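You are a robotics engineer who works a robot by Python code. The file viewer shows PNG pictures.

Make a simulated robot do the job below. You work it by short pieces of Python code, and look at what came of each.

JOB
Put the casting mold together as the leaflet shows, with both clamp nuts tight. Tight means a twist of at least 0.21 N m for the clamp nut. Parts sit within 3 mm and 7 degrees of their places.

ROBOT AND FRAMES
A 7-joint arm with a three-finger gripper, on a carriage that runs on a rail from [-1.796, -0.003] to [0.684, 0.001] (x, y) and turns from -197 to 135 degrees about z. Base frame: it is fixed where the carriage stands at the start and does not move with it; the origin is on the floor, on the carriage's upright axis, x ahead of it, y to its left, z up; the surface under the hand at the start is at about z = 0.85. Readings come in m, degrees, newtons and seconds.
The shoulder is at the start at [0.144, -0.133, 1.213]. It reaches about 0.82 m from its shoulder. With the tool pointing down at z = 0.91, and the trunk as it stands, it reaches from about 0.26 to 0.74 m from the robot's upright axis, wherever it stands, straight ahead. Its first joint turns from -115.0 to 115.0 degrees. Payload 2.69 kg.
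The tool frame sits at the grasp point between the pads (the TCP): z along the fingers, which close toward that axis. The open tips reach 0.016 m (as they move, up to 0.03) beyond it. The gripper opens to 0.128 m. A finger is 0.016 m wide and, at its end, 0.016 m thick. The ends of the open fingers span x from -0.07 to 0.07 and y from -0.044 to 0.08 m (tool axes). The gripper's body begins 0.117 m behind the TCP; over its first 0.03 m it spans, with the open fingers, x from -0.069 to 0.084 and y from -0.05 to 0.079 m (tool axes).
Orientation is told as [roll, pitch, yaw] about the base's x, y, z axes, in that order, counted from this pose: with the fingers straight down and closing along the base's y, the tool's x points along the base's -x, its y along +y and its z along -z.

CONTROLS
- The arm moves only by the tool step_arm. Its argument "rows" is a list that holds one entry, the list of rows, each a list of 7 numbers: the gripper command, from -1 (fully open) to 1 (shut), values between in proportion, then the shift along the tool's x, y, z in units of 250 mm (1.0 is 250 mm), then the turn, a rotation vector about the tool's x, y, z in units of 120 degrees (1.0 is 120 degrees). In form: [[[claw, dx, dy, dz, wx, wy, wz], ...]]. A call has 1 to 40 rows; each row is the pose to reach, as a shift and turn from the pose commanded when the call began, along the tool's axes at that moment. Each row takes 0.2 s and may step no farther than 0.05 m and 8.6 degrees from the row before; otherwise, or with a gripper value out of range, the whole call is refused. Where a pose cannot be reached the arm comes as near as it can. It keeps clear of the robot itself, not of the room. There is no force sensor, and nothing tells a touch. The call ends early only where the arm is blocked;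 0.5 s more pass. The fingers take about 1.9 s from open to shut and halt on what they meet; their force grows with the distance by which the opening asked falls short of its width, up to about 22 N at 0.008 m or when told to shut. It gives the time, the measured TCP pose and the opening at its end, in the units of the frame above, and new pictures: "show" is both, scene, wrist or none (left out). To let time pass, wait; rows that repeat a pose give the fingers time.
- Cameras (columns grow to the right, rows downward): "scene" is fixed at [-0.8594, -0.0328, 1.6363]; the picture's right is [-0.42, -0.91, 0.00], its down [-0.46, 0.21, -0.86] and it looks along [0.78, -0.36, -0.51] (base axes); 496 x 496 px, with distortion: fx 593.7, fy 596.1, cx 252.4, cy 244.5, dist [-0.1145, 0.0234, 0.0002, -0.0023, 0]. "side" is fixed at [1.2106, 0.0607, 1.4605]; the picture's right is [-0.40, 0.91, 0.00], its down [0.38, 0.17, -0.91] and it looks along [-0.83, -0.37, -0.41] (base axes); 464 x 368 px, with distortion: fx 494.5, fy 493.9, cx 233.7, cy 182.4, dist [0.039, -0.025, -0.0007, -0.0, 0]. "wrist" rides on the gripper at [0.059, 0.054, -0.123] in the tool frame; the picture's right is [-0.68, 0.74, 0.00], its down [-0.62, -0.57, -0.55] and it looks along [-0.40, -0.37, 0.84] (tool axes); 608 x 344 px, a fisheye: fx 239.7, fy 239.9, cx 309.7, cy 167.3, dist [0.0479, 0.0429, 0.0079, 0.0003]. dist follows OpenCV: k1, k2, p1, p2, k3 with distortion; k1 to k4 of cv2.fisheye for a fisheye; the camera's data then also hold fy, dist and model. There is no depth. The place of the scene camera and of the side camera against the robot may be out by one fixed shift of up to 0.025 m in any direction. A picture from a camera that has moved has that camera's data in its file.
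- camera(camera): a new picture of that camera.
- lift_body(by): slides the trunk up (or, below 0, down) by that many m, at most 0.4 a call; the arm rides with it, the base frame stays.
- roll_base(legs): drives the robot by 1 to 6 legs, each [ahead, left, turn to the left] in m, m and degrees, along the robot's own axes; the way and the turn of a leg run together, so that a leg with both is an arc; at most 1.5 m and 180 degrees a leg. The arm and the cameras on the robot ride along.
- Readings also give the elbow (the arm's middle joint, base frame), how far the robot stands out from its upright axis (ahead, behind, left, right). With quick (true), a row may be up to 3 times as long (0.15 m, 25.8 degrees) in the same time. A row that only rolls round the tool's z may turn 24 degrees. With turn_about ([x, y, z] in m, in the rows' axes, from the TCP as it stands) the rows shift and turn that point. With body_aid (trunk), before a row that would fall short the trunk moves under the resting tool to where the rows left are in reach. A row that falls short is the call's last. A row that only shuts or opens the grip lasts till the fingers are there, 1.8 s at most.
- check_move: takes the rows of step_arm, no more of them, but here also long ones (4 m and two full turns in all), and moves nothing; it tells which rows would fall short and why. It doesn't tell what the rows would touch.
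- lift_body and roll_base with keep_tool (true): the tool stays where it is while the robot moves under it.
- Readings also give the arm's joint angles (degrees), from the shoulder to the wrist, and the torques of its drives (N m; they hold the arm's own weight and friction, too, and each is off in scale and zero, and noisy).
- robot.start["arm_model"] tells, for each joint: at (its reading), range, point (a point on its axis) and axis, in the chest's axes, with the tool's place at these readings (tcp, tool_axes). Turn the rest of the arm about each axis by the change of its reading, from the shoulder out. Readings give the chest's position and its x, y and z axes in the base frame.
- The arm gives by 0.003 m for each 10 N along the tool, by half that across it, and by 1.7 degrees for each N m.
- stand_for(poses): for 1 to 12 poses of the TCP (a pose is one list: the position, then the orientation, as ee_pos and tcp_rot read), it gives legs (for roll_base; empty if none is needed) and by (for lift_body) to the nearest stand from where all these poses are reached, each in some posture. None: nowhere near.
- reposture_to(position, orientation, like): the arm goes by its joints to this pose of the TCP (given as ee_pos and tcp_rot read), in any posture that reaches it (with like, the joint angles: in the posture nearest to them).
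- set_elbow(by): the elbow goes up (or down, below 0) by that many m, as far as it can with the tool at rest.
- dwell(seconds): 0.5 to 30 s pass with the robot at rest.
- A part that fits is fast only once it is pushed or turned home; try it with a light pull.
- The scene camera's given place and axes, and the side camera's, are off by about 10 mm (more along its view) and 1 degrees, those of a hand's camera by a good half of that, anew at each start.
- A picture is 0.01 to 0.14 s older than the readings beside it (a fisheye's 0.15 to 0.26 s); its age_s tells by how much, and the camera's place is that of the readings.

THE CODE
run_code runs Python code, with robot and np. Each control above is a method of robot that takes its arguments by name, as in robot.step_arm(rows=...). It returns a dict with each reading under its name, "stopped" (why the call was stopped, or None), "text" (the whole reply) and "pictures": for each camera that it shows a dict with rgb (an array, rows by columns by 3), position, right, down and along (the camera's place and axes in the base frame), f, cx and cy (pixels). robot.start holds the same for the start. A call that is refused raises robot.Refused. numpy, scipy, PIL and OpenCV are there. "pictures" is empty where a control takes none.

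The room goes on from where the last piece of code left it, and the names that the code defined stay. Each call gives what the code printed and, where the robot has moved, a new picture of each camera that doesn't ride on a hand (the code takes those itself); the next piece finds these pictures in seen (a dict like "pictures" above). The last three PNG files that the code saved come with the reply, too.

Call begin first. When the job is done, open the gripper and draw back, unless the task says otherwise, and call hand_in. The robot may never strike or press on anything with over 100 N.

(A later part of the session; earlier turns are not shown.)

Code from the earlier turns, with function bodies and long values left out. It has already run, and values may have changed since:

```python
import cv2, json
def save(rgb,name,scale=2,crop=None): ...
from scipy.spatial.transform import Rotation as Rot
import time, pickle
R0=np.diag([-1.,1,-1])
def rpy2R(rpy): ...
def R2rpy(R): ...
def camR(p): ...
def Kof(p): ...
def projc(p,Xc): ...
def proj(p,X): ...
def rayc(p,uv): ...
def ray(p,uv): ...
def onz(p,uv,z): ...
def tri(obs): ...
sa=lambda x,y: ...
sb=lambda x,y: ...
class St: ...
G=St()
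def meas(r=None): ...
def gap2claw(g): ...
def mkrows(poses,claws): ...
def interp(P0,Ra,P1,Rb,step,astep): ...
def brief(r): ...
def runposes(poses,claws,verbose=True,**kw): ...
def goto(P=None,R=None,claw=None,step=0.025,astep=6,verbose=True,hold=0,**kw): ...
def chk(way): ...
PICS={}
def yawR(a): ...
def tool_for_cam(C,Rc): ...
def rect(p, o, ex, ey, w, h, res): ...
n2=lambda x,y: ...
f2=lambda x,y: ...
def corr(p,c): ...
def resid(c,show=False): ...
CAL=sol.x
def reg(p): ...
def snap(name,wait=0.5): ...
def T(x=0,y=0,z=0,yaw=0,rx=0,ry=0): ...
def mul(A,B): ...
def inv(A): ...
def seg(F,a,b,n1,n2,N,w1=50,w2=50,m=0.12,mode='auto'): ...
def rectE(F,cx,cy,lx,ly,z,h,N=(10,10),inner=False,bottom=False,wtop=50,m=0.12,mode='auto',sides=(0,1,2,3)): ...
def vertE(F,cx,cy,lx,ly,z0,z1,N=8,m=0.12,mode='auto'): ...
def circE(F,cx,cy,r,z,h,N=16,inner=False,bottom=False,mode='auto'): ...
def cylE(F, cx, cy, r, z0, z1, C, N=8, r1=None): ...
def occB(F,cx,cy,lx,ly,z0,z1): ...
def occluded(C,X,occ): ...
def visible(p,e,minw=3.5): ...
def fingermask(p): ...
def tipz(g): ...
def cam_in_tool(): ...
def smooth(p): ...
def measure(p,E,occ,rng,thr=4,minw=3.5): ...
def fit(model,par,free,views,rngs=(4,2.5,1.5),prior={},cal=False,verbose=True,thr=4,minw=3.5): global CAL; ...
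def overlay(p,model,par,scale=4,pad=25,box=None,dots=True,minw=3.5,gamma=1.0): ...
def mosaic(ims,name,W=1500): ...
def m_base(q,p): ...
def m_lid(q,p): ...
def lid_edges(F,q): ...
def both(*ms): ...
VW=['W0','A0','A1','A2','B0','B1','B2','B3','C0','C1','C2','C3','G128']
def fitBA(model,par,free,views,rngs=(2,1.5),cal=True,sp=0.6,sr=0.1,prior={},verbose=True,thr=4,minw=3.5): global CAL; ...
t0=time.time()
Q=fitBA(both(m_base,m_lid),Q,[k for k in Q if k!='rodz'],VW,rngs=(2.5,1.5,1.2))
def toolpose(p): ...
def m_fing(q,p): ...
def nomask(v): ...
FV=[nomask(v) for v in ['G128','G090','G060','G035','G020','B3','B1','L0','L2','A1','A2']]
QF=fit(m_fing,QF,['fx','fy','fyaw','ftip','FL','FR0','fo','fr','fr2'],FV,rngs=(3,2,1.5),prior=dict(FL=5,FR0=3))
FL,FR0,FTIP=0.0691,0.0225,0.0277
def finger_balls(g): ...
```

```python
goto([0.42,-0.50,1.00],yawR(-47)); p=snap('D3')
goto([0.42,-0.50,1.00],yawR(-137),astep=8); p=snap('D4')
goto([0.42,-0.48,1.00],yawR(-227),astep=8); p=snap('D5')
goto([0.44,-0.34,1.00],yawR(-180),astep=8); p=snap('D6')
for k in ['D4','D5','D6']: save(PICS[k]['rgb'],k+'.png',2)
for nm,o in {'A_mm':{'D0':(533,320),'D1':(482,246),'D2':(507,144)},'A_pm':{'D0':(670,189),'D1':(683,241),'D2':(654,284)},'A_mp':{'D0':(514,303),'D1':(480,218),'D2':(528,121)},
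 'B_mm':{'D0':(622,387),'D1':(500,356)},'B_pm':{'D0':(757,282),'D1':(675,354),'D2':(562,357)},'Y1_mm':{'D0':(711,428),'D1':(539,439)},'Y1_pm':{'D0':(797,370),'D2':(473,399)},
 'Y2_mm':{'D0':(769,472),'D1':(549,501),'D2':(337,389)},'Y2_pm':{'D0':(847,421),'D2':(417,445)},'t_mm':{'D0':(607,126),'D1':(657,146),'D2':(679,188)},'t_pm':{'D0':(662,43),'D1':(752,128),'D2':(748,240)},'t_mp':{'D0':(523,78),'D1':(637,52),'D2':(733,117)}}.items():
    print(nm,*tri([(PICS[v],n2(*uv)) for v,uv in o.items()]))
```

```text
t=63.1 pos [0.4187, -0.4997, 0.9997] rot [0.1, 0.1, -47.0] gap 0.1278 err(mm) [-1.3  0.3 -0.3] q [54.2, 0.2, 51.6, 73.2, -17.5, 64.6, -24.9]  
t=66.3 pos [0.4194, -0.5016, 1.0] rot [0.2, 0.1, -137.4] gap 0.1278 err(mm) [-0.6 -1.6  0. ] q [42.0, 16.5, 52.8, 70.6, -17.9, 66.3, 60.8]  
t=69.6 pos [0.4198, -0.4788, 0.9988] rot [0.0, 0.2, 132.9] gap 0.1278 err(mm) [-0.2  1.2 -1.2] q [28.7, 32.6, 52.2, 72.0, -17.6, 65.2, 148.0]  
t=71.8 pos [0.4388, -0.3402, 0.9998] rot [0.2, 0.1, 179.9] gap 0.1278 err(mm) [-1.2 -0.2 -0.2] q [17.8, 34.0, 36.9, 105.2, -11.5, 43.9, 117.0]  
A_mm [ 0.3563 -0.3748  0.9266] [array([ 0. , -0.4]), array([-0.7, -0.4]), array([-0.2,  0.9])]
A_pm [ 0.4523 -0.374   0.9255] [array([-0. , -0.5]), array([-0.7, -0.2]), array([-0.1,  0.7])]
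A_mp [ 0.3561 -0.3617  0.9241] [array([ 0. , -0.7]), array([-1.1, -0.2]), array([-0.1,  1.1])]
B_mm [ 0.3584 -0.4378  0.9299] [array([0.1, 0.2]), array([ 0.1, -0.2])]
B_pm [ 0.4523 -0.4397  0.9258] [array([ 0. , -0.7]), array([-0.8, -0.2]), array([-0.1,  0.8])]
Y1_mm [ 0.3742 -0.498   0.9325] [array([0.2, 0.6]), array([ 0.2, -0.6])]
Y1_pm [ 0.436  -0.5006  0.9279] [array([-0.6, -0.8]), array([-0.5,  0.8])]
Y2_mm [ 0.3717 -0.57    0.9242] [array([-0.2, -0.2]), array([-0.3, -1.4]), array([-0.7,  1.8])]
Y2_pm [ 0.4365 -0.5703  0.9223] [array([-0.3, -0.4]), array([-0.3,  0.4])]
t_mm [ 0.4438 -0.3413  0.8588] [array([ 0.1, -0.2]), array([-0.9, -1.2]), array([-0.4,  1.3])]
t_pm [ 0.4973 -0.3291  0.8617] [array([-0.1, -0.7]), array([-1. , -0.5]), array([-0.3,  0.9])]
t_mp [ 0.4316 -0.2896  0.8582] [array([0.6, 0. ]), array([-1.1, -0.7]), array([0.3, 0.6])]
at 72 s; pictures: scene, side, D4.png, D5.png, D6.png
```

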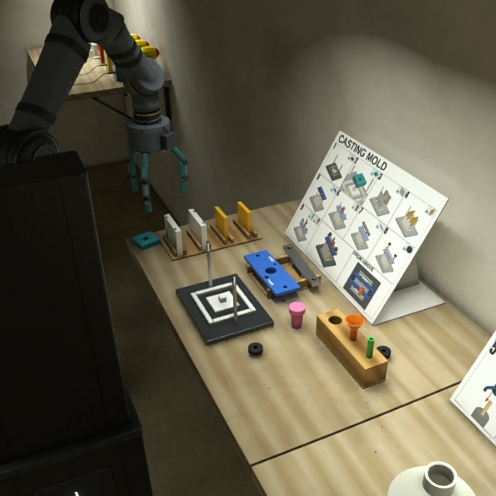

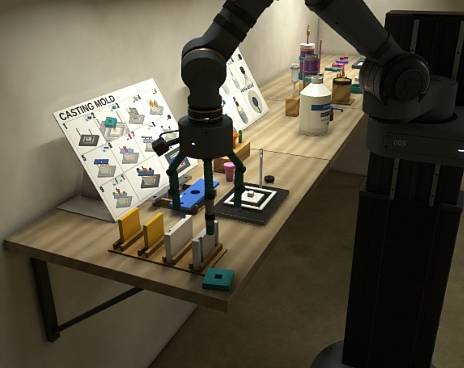

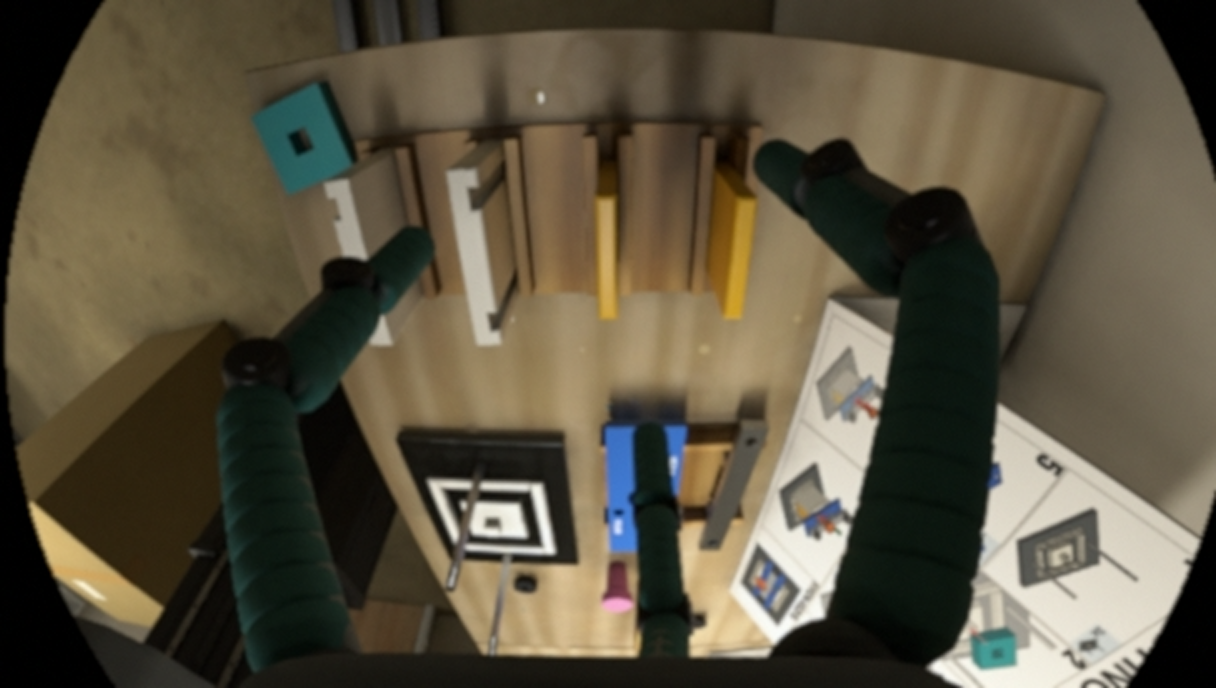

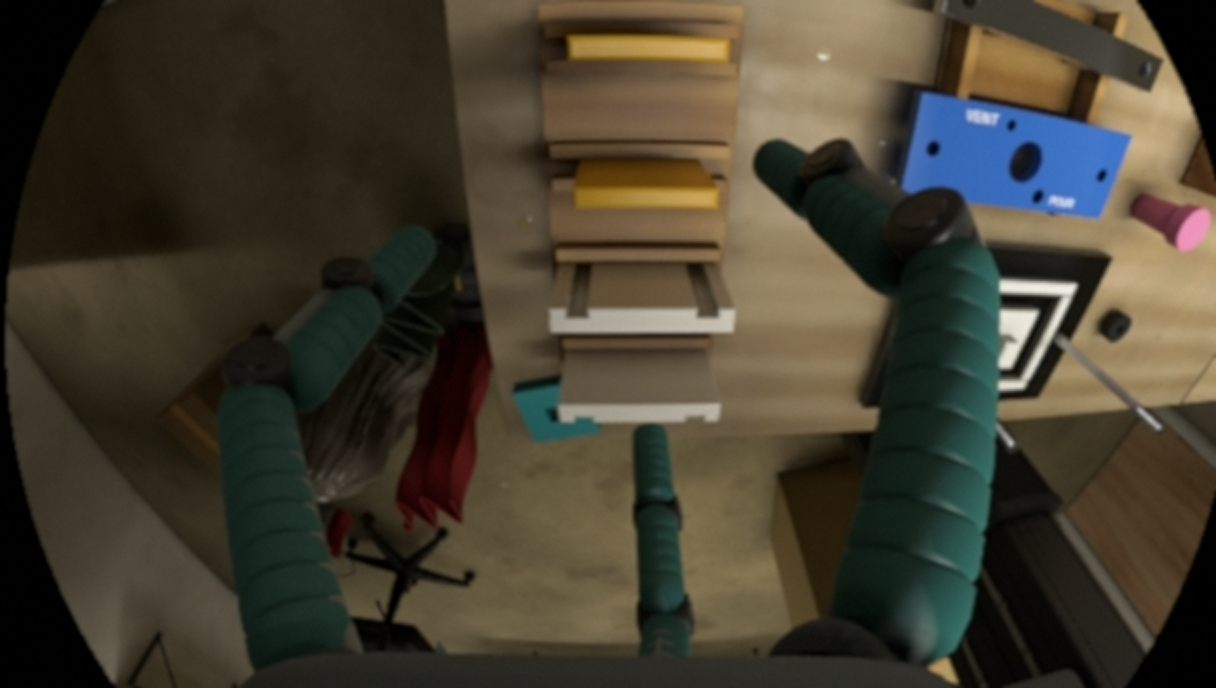

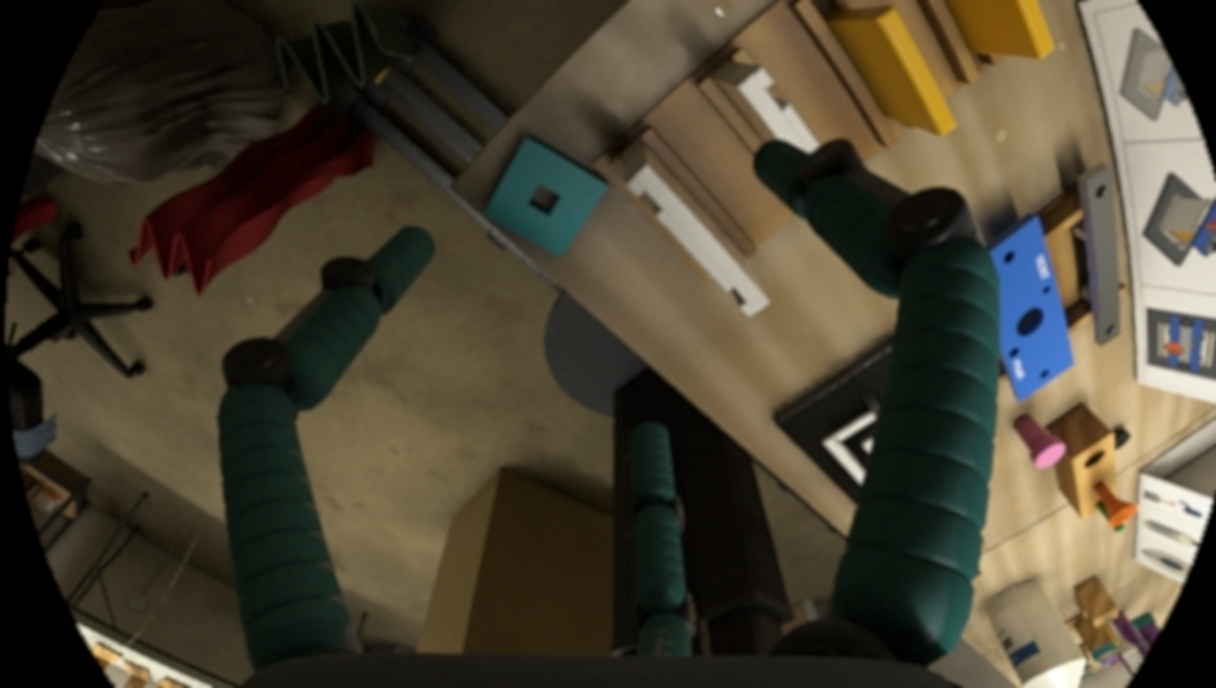

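```python
# part frames have their origin at the middle of the top face
def grey_edges(F,q,z0=None,bottom=False):
    L,t,H=q['gL'],q['gt'],q['gH']; z0=-H+15 if z0 is None else z0; gx,gw,gd=q['ggx'],q['ggw'],q['ggd']; nz=[0,0,1]
    E=[seg(F,[-L/2,-t/2,0],[L/2,-t/2,0],nz,[0,-1,0],16,t,H,0.06),seg(F,[-gx+gw/2,t/2,0],[gx-gw/2,t/2,0],nz,[0,1,0],12,t,H,0.06)]
    for sg in(-1,1):
        E.append(seg(F,[sg*L/2,-t/2,0],[sg*L/2,t/2,0],nz,[sg,0,0],4,L,H,0.25))
        E.append(seg(F,[sg*(gx-gw/2),t/2-gd,0],[sg*(gx+gw/2),t/2-gd,0],nz,[0,1,0],2,t,H,0.35))
        for s2 in(-1,1): E.append(seg(F,[sg*gx+s2*gw/2,t/2-gd,0],[sg*gx+s2*gw/2,t/2,0],nz,[-s2,0,0],1,20,H,0.5,'top'))
    E+=vertE(F,0,0,L,t,z0,0,8,0.08)
    if bottom: E+=rectE(F,0,0,L,t,-H,H,(16,4),bottom=True,wtop=t,m=0.06)
    return E
def yel_edges(F,q,z0=None,bottom=False):
    L,t,H=q['yL'],q['yt'],q['yH']; z0=-H+15 if z0 is None else z0
    E=rectE(F,0,0,L,t,0,H,(12,2),wtop=t,m=0.08,sides=(0,1))+rectE(F,0,0,L,t,0,H,(12,2),wtop=L,m=0.35,sides=(2,3))+vertE(F,0,0,L,t,z0,0,8,0.08)
    if bottom: E+=rectE(F,0,0,L,t,-H,H,(12,2),bottom=True,wtop=t,m=0.08)
    return E
def FP(q,n): return T(q[n+'x'],q[n+'y'],q[n+'z'],q[n+'yaw'],q.get(n+'rx',0),q.get(n+'ry',0))
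def m_rack(q,p):
    E=[];O=[]
    for n in q.get('inrack',('A','B','Y1','Y2')):
        F=FP(q,n)
        if n in('A','B'): E+=grey_edges(F,q); O.append(occB(F,0,-q['ggd']/2,q['gL'],q['gt']-q['ggd'],-q['gH'],0))
        else: E+=yel_edges(F,q); O.append(occB(F,0,0,q['yL'],q['yt'],-q['yH'],0))
    return E,O
def teal_edges(F,q):
    return rectE(F,0,0,q['tL'],q['tW'],0,q['tH'],(10,10),mode='sil')+rectE(F,0,0,q['tL'],q['tW'],-q['tH'],q['tH'],(10,10),bottom=True,mode='sil')+rectE(F,0,0,q['th'],q['th'],0,q['tH'],(3,3),inner=True,m=0.25,mode='top')
def m_teal(q,p): return teal_edges(FP(q,'t'),q),[]
Q.update(Ax=404.3,Ay=-368.3,Az=926,Ayaw=0.3,Bx=405,By=-433,Bz=926,Byaw=180,Y1x=405,Y1y=-497,Y1z=926,Y1yaw=0,Y2x=404.5,Y2y=-565,Y2z=926,Y2yaw=0,gL=96,gt=12,gH=70,ggx=35,ggw=10,ggd=4,yL=63,yt=8,yH=70,
  tx=464.5,ty=-309.3,tz=862,tyaw=13,tL=54,tW=54,tH=12,th=14)
DV=['D0','D1','D2','D3','D4','D5','D6','A1','W0','A0','B3','C0']
mm=both(m_rack,m_teal)
fr=[n+c for n in('A','B','Y1','Y2','t') for c in('x','y','z','yaw')]+['gL','gt','yL','yt','tL','tW','th']
Q=fit(mm,Q,fr,DV,rngs=(4,2.5))
Q=fitBA(mm,Q,fr+['ggx','ggw','ggd','tH']+[n+'rx' for n in('A','B','Y1','Y2') if not Q.update({n+'rx':0})],DV,rngs=(2,1.5,1.2),cal=False)
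mosaic([overlay(v,mm,Q,3,8) for v in ['D1','D4','D5','D6']],'a.png',1600)
```

```text
n/mad: [(214, 0.37), (220, 0.48), (207, 0.41), (119, 0.32), (184, 0.71), (216, 0.64), (164, 0.42), (150, 0.63), (167, 0.42), (156, 0.37), (192, 0.34), (164, 0.54)]
Ax=403.89(0.10), Ay=-367.34(0.07), Az=926.84(0.15), Ayaw=0.11(0.12), Bx=404.21(0.10), By=-431.89(0.06), Bz=927.03(0.12), Byaw=180.11(0.12), Y1x=404.43(0.14), Y1y=-497.31(0.10), Y1z=926.07(0.16), Y1yaw=0.18(0.28), Y2x=405.00(0.14), Y2y=-562.33(0.12), Y2z=925.12(0.20), Y2yaw=0.39(0.27), tx=463.81(0.09), ty=-309.32(0.12), tz=864.35(0.22), tyaw=14.01(0.35), gL=95.97(0.15), gt=13.91(0.09), yL=65.03(0.20), yt=9.15(0.12), tL=54.41(0.21), tW=54.09(0.28), th=14.26(0.26)
n/mad: [(212, 0.19), (219, 0.15), (204, 0.14), (109, 0.12), (169, 0.13), (214, 0.23), (159, 0.13), (151, 0.15), (174, 0.12), (150, 0.17), (186, 0.16), (168, 0.26)]
Ax=403.73(0.23), Ay=-367.25(0.22), Az=926.07(0.36), Ayaw=0.37(0.07), Bx=403.85(0.23), By=-431.98(0.22), Bz=926.38(0.35), Byaw=180.34(0.07), Y1x=404.13(0.24), Y1y=-496.83(0.25), Y1z=925.50(0.36), Y1yaw=0.21(0.14), Y2x=404.38(0.26), Y2y=-562.04(0.31), Y2z=925.13(0.41), Y2yaw=0.26(0.18), tx=463.76(0.28), ty=-308.66(0.28), tz=864.43(0.50), tyaw=13.81(0.20), gL=95.93(0.14), gt=14.15(0.05), yL=65.29(0.15), yt=9.53(0.08), tL=54.65(0.16), tW=54.23(0.20), th=14.27(0.13), ggx=33.45(0.08), ggw=11.15(0.14), ggd=4.88(0.07), tH=13.20(0.27), Arx=0.19(0.19), Brx=0.05(0.21), Y1rx=-0.35(0.23), Y2rx=-0.93(0.41)
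at 72 s; pictures: a.png
```

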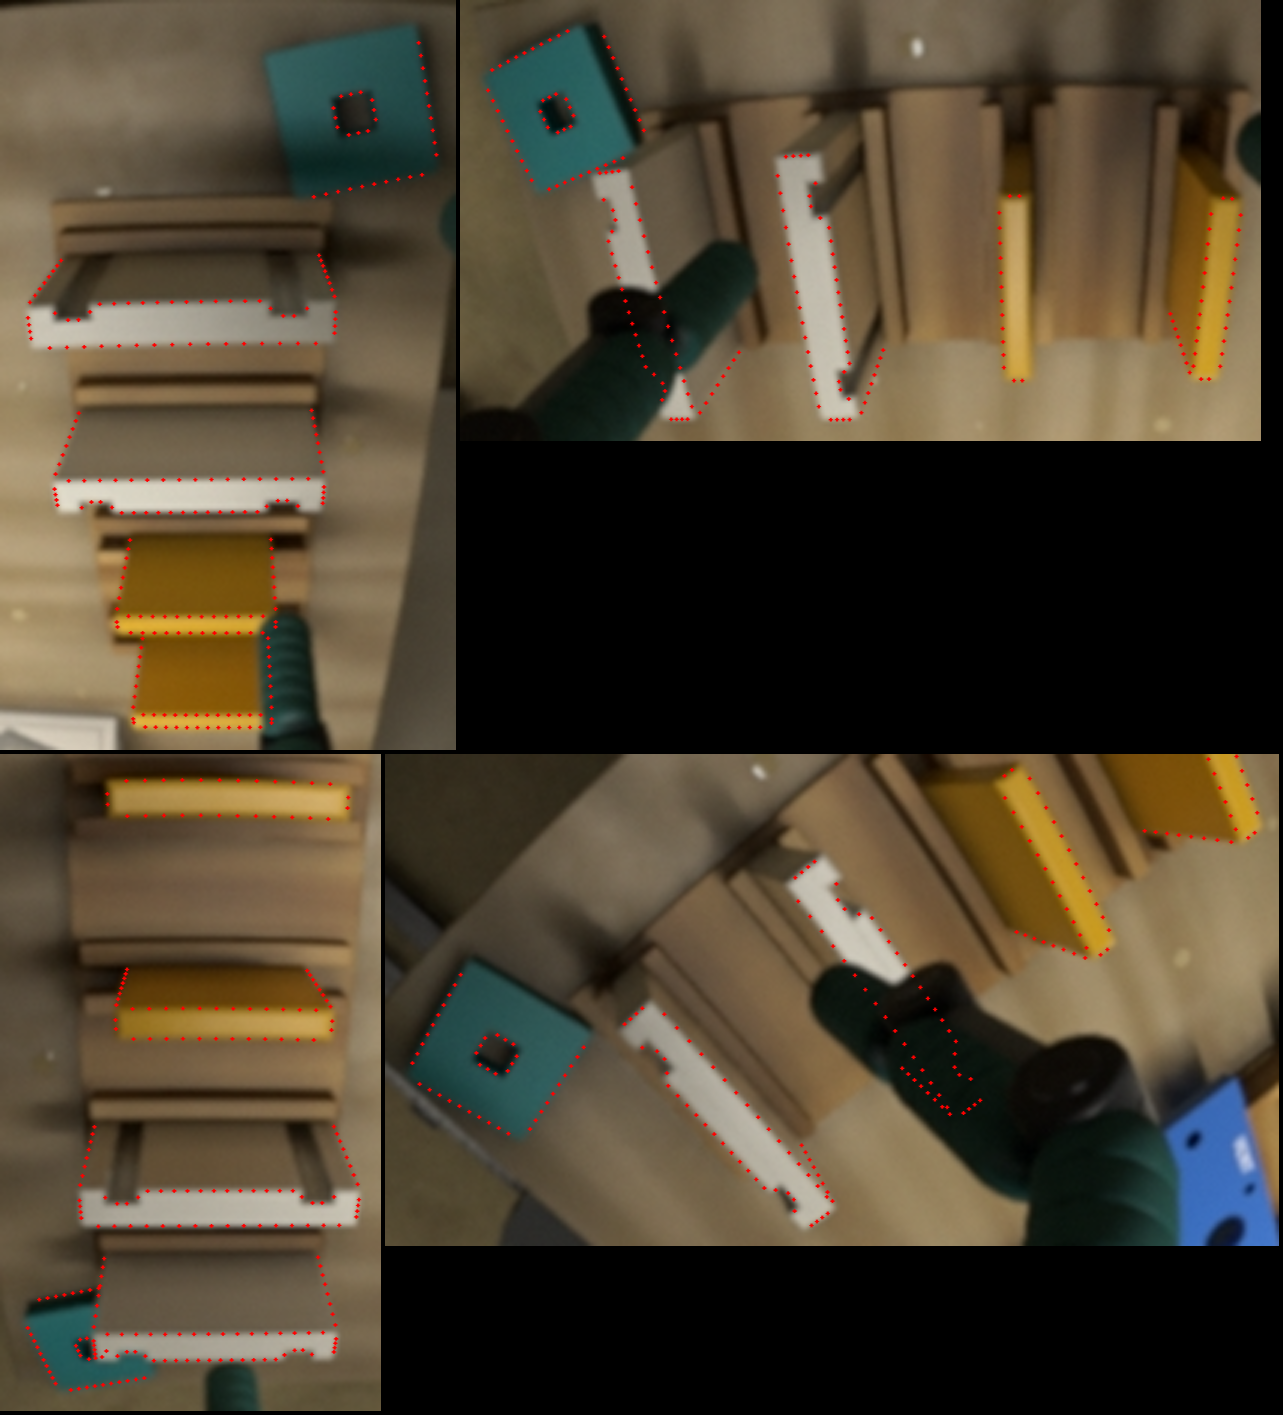

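```python
def mm3(x,y,z): return np.array([x,y,z],float)/1000
def ydir(psi): a=np.radians(psi); return np.array([-np.sin(a),np.cos(a),0])
psi=Q['tyaw']-180
Pg=mm3(Q['tx'],Q['ty'],880.5)-ydir(psi)*0.0050
goto(Pg+[0,0,0.09],yawR(psi),claw=gap2claw(0.088))
goto(Pg+[0,0,0.022],step=0.015); p=snap('t0')
q=fit(m_teal,Q,['tx','ty','tyaw','tz'],['t0'],prior=dict(tz=1.0))
P,R=toolpose(p); print('tool by cam - cmd',(P-G.pos)*1000)
print('teal in tool',R.T@(FP(q,'t')[0]-P)*1000)
mosaic([overlay('t0',m_teal,q,2.4,box=(0,0,608,344))],'a.png')
```

```text
t=73.2 pos [0.4628, -0.3025, 0.97] rot [0.0, -0.2, -166.2] gap 0.0875 err(mm) [ 0.2  1.3 -0.5] q [14.4, 32.1, 40.2, 108.3, -9.7, 36.7, 110.6]  
t=74.7 pos [0.4632, -0.3023, 0.9018] rot [-0.1, -0.1, -166.3] gap 0.0875 err(mm) [ 0.6  1.5 -0.7] q [13.2, 33.7, 51.6, 106.6, -6.6, 25.4, 113.1]  
n/mad: [(32, 0.15)]
tx=465.43(0.72), ty=-309.46(0.42), tyaw=13.82(0.56), tz=865.57(1.35)
tool by cam - cmd [0.2908 0.1595 0.2972]
teal in tool [ 1.1704  6.2444 37.2324]
at 75 s; pictures: scene, side, a.png
```

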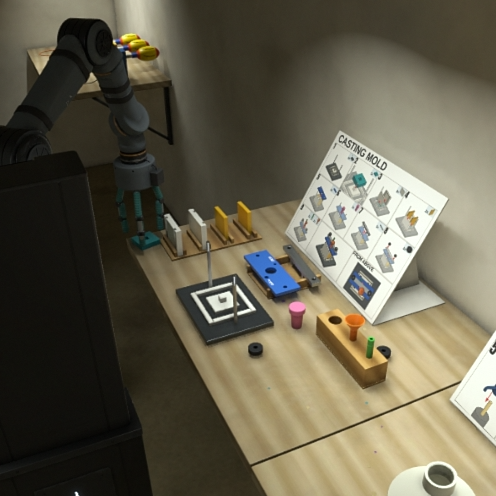

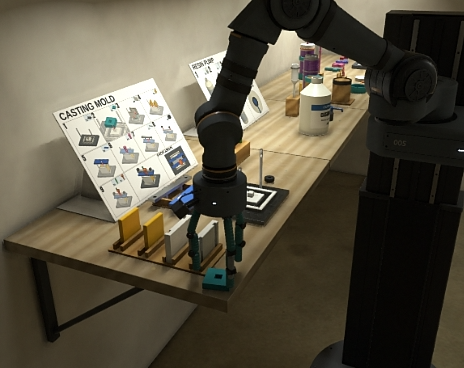

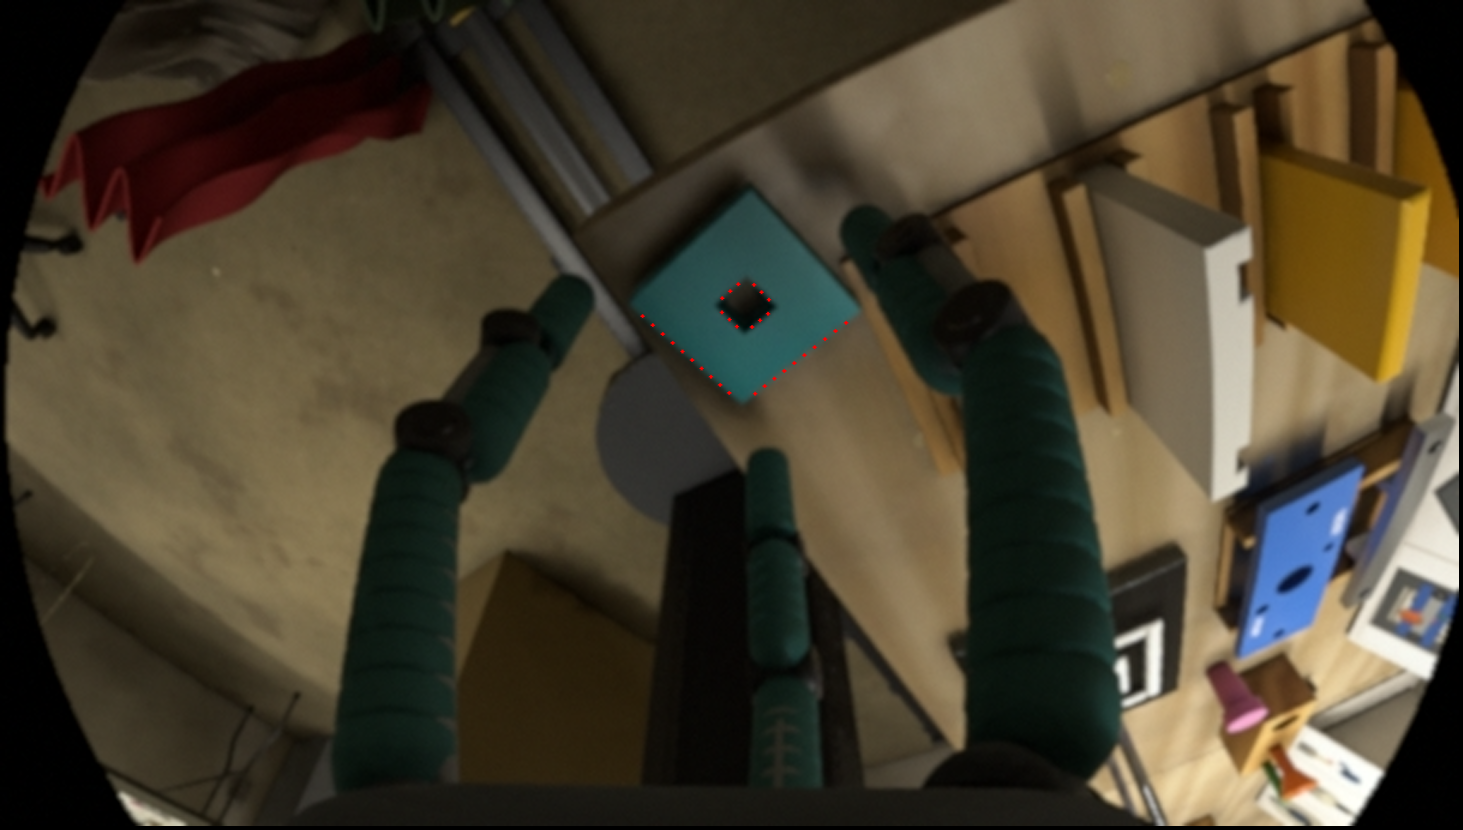

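```python
def teal_edges(F,q):
    return rectE(F,0,0,q['tL'],q['tW'],0,q['tH'],(10,10),mode='top')+rectE(F,0,0,q['th'],q['th'],0,q['tH'],(3,3),inner=True,m=0.25,mode='top')
q=fit(m_teal,Q,['tx','ty','tyaw','tz'],['t0'],prior=dict(tz=1.0))
P,R=toolpose(p); print('teal in tool',R.T@(FP(q,'t')[0]-P)*1000)
Pg2=Pg+G.R@mm3(0.6,0.8,0)
goto(Pg2+[0,0,0.0005],step=0.008)
goto(claw=gap2claw(0.052),hold=2); p=snap('t1')
goto(G.pos+[0,0,0.03],step=0.01); p=snap('t2')
def inhand(edgefn,n='h'):
    # pose of the part relative to the tool frame (tool flipped so that z is up: Tup)
    def m(q,p):
        P,R=toolpose(p); F=mul((P,R@R0),FP(q,n)); return edgefn(F,q),[]
    return m
H=dict(Q,hx=0,hy=5,hz=-16.5,hyaw=0,hrx=0,hry=0)
H=fit(inhand(teal_edges),H,['hx','hy','hz','hyaw','hrx','hry'],['t2'],prior=dict(hz=1.0,hrx=2,hry=2))
mosaic([overlay('t1',inhand(teal_edges),H,5,40),overlay('t2',inhand(teal_edges),H,5,40)],'a.png',1700)
```

```text
n/mad: [(52, 0.13)]
tx=465.28(0.25), ty=-309.52(0.15), tyaw=13.86(0.45), tz=865.41(0.63)
teal in tool [ 1.0115  6.2597 37.3886]
t=76.1 pos [0.4632, -0.3045, 0.8805] rot [0.0, -0.1, -166.2] gap 0.0875 err(mm) [-0.1 -0.1 -0.5] q [13.2, 33.8, 55.3, 105.0, -6.0, 22.9, 113.7]  
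t=77.5 pos [0.4619, -0.3028, 0.8799] rot [-0.1, 0.0, -166.2] gap 0.0642 err(mm) [-1.4  1.6 -1.1] q [13.2, 33.8, 55.2, 105.1, -5.8, 22.8, 113.5]  
t=79.1 pos [0.4626, -0.305, 0.9116] rot [0.0, -0.1, -166.2] gap 0.0642 err(mm) [-0.7 -0.6  0.6] q [13.3, 33.7, 50.2, 106.5, -7.0, 27.1, 112.6]  
n/mad: [(39, 0.09)]
hx=0.05(0.41), hy=5.35(0.42), hz=-16.76(1.23), hyaw=0.09(0.46), hrx=0.48(1.16), hry=1.91(1.16)
at 80 s; pictures: scene, side, a.png
```

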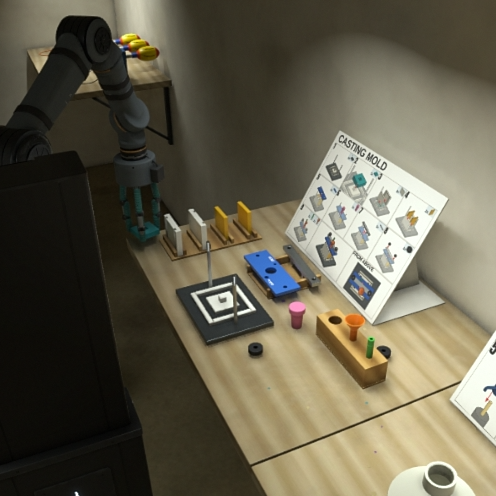

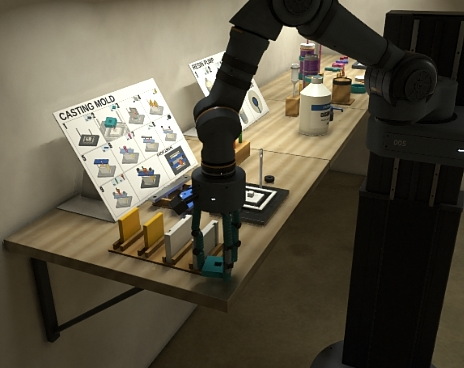

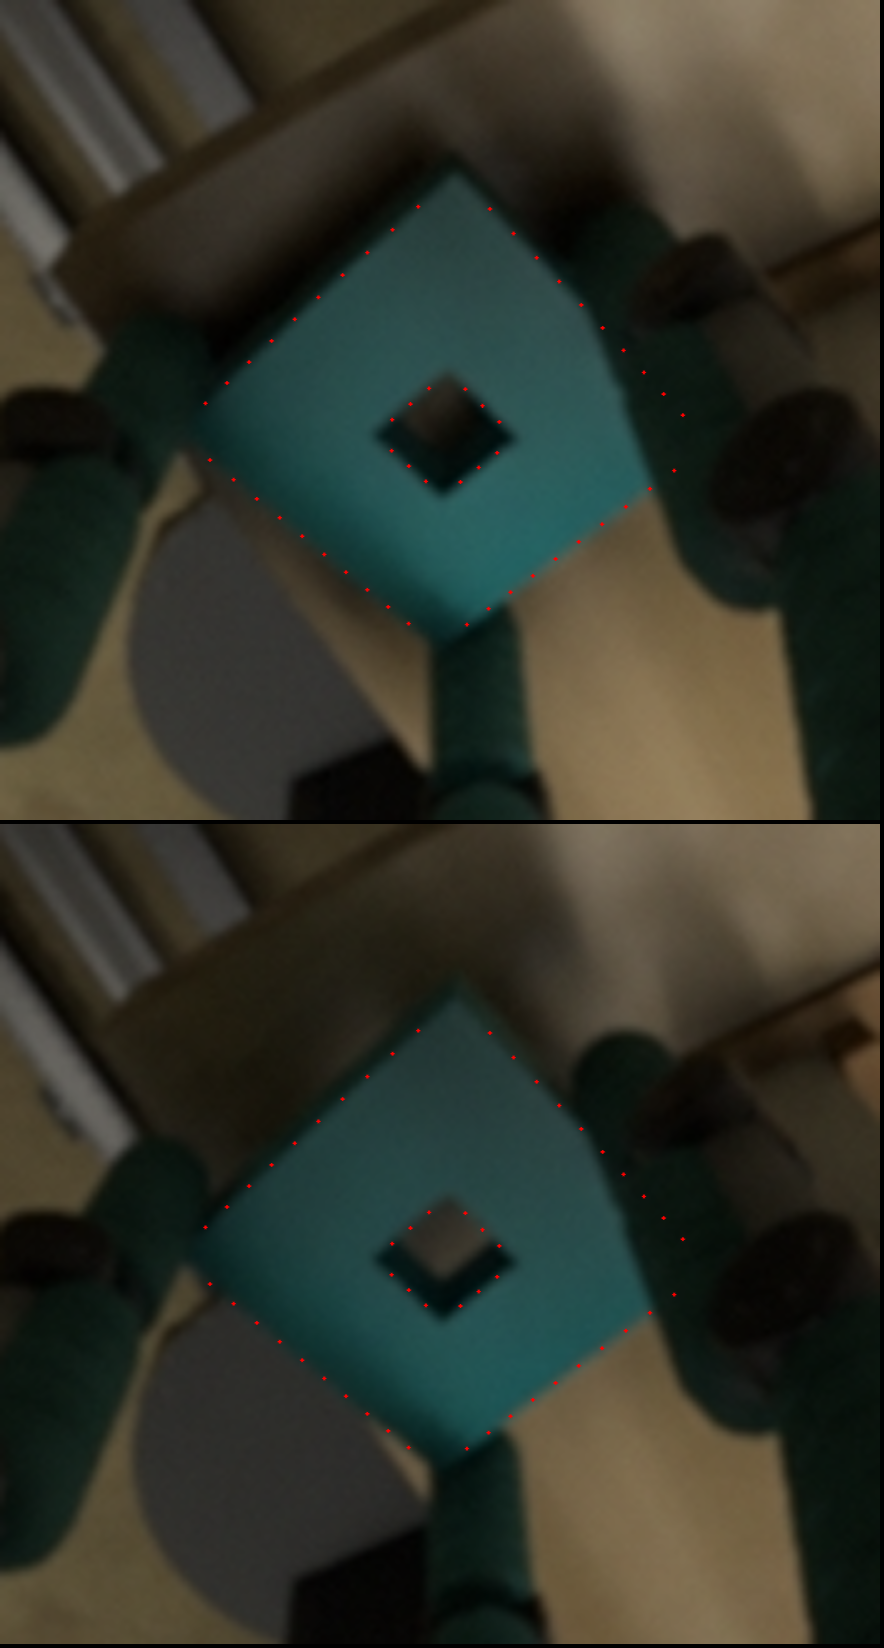

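```python
goto([G.pos[0],G.pos[1],1.03])
psi=Q['byaw']-180
def tool_for_part(Fw,Hq,n='h'):
    Fu=mul(Fw,inv(FP(Hq,n))); return Fu[0],Fu[1]@R0.T
H.update(hrx=0,hry=0)
P,R=tool_for_part(T(Q['bx'],Q['by'],910,psi),H)
goto([P[0],P[1],1.03],R)
goto(P,R,step=0.02); p=snap('t3')
def m_base2(q,p):
    F=T(q['bx'],q['by'],q.get('bz',0),q['byaw'],q.get('brx',0),q.get('bry',0)); E,occ=m_base(q,p)
    return E,occ
def held_occ(Hq,lx,ly,h):
    def m(q,p):
        P,R=toolpose(p); F=mul((P,R@R0),FP(Hq,'h')); return [],[occB(F,0,0,lx+3,ly+3,-h-1,1)]
    return m
mb=both(m_base,held_occ(H,54.5,54.5,13))
def refine(v,model,q=None,sp=1.0,sr=0.12,rngs=(3,2,1.3),verbose=True):
    fitBA(model,q or Q,[],[v],rngs=rngs,cal=False,sp=sp,sr=sr,verbose=verbose)
    p=PICS[v]; P,R=toolpose(p)
    if verbose: print(v,'tool - cmd',np.round((P-p['cmdP'])*1000,2),np.round(Rot.from_matrix(R@p['cmdR'].T).as_rotvec(degrees=True),2))
    return P,R
P1,R1=refine('t3',mb)
H=fit(inhand(teal_edges),H,['hx','hy','hz','hyaw'],['t3'],prior=dict(hz=1.0))
Fw=mul((P1,R1@R0),FP(H,'h')); print('block',Fw[0]*1000,Rot.from_matrix(Fw[1]).as_euler('xyz',degrees=True))
mosaic([overlay('t3',both(mb,inhand(teal_edges)),dict(Q,**{k:H[k] for k in H if k[0]=='h'}),3.5,box=(130,0,500,300))],'a.png')
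```

```text
t=81.2 pos [0.461, -0.3038, 1.0288] rot [-0.1, -0.1, -166.2] gap 0.0642 err(mm) [-2.3  0.6 -1.2] q [15.1, 31.3, 31.9, 106.0, -13.0, 49.1, 107.2]  
t=85.3 pos [0.1142, -0.3762, 1.0304] rot [-0.3, 0.2, -179.9] gap 0.0517 err(mm) [-0.3  1.3  0.4] q [44.6, 57.8, 19.0, 130.9, -8.7, 35.1, 68.1]  
t=87.0 pos [0.1159, -0.3781, 0.9253] rot [-0.3, 0.1, -179.9] gap 0.0517 err(mm) [ 1.4 -0.6 -1.5] q [43.9, 58.5, 39.6, 132.7, -1.7, 9.2, 74.6]  
n/mad: [(84, 0.2)]

t3 tool - cmd [ 0.08 -0.27  0.45] [ 0.11 -0.11  0.11]
n/mad: [(16, 0.07)]
hx=1.82(1.91), hy=6.55(1.62), hz=-20.40(3.31), hyaw=0.09(0.86)
block [ 112.8715 -384.2571  906.8009] [  -0.1091    0.1112 -179.7056]
at 87 s; pictures: scene, side, a.png
```

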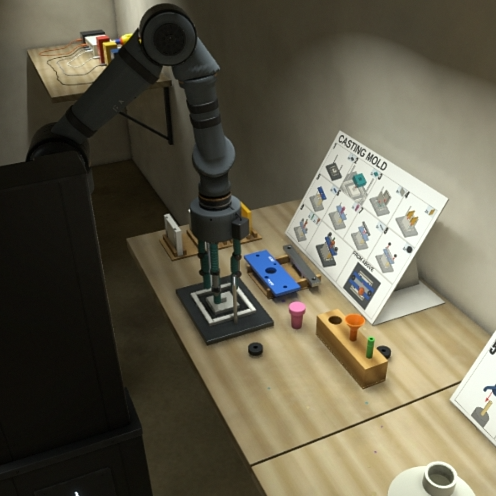

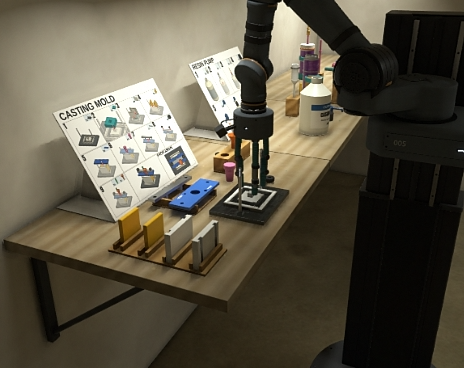

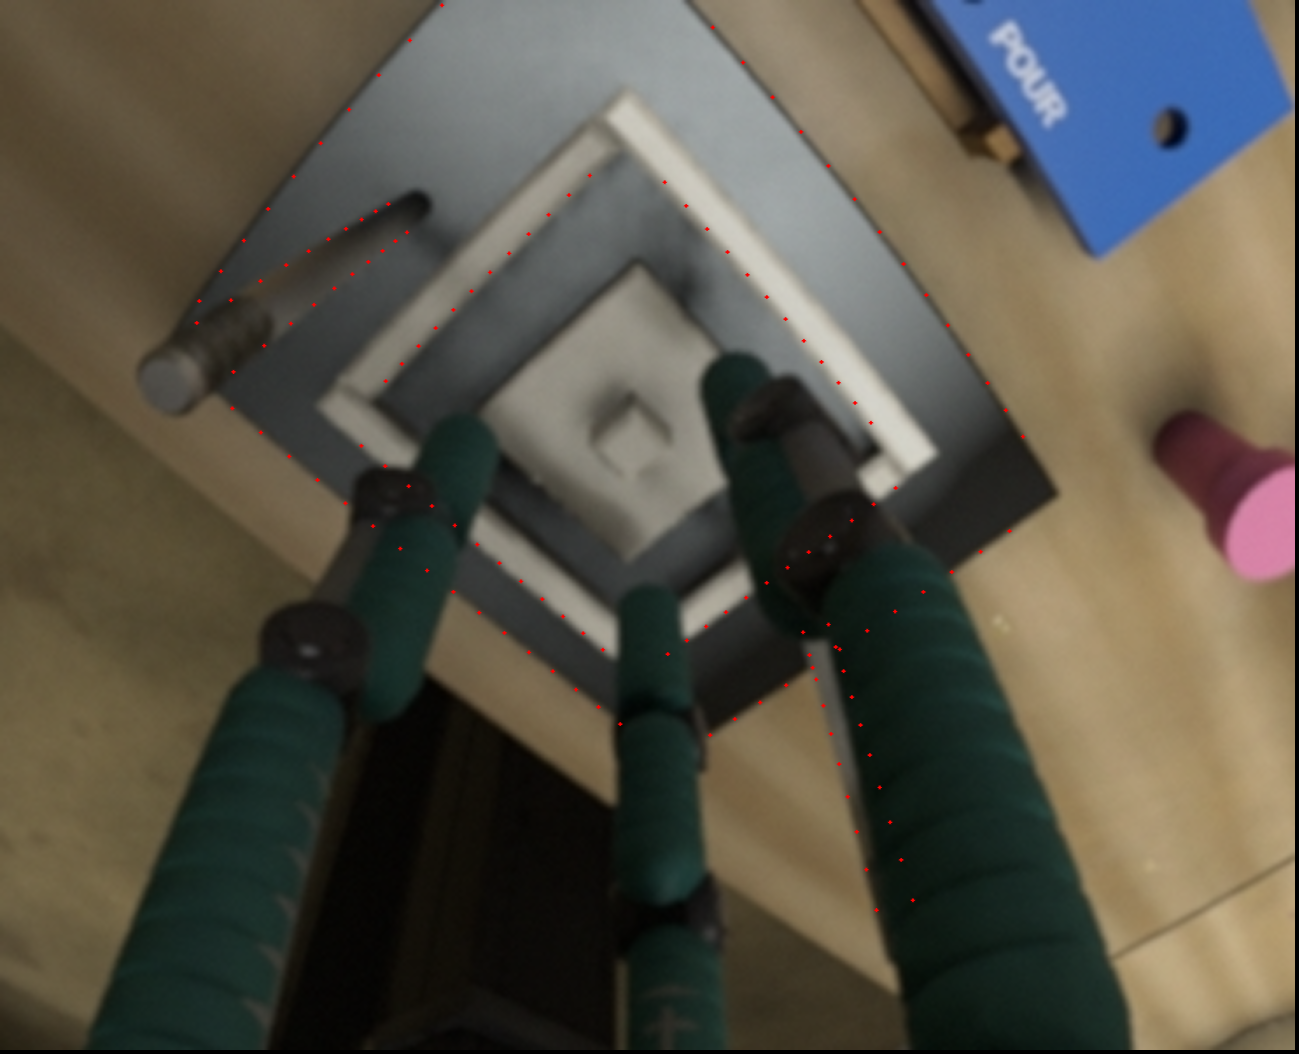

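```python
goto([G.pos[0],G.pos[1],1.08],claw=G.claw)
goto([0.28,-0.33,1.10],yawR(-200),claw=-1); p=snap('f0')
save(p['rgb'],'a.png',2.4)
q=robot.camera(camera='side')['pictures']['side']; save((255*(q['rgb']/255.)**0.6).astype(np.uint8),'b.png',3)
q=robot.camera(camera='scene')['pictures']['scene']; save((255*(q['rgb']/255.)**0.6).astype(np.uint8),'c.png',2.4)
```

```text
t=89.4 pos [0.114, -0.3773, 1.0795] rot [-0.2, 0.1, -179.9] gap 0.0517 err(mm) [-0.5  0.2 -0.5] q [48.2, 52.8, 9.9, 128.2, -12.7, 48.8, 65.9]  
t=91.3 pos [0.2815, -0.3295, 1.1005] rot [0.1, 0.0, 160.0] gap 0.1279 err(mm) [1.5 0.5 0.5] q [24.5, 48.9, 9.0, 123.4, -14.9, 55.4, 112.0]
at 92 s; pictures: scene, side, a.png, b.png, c.png
```

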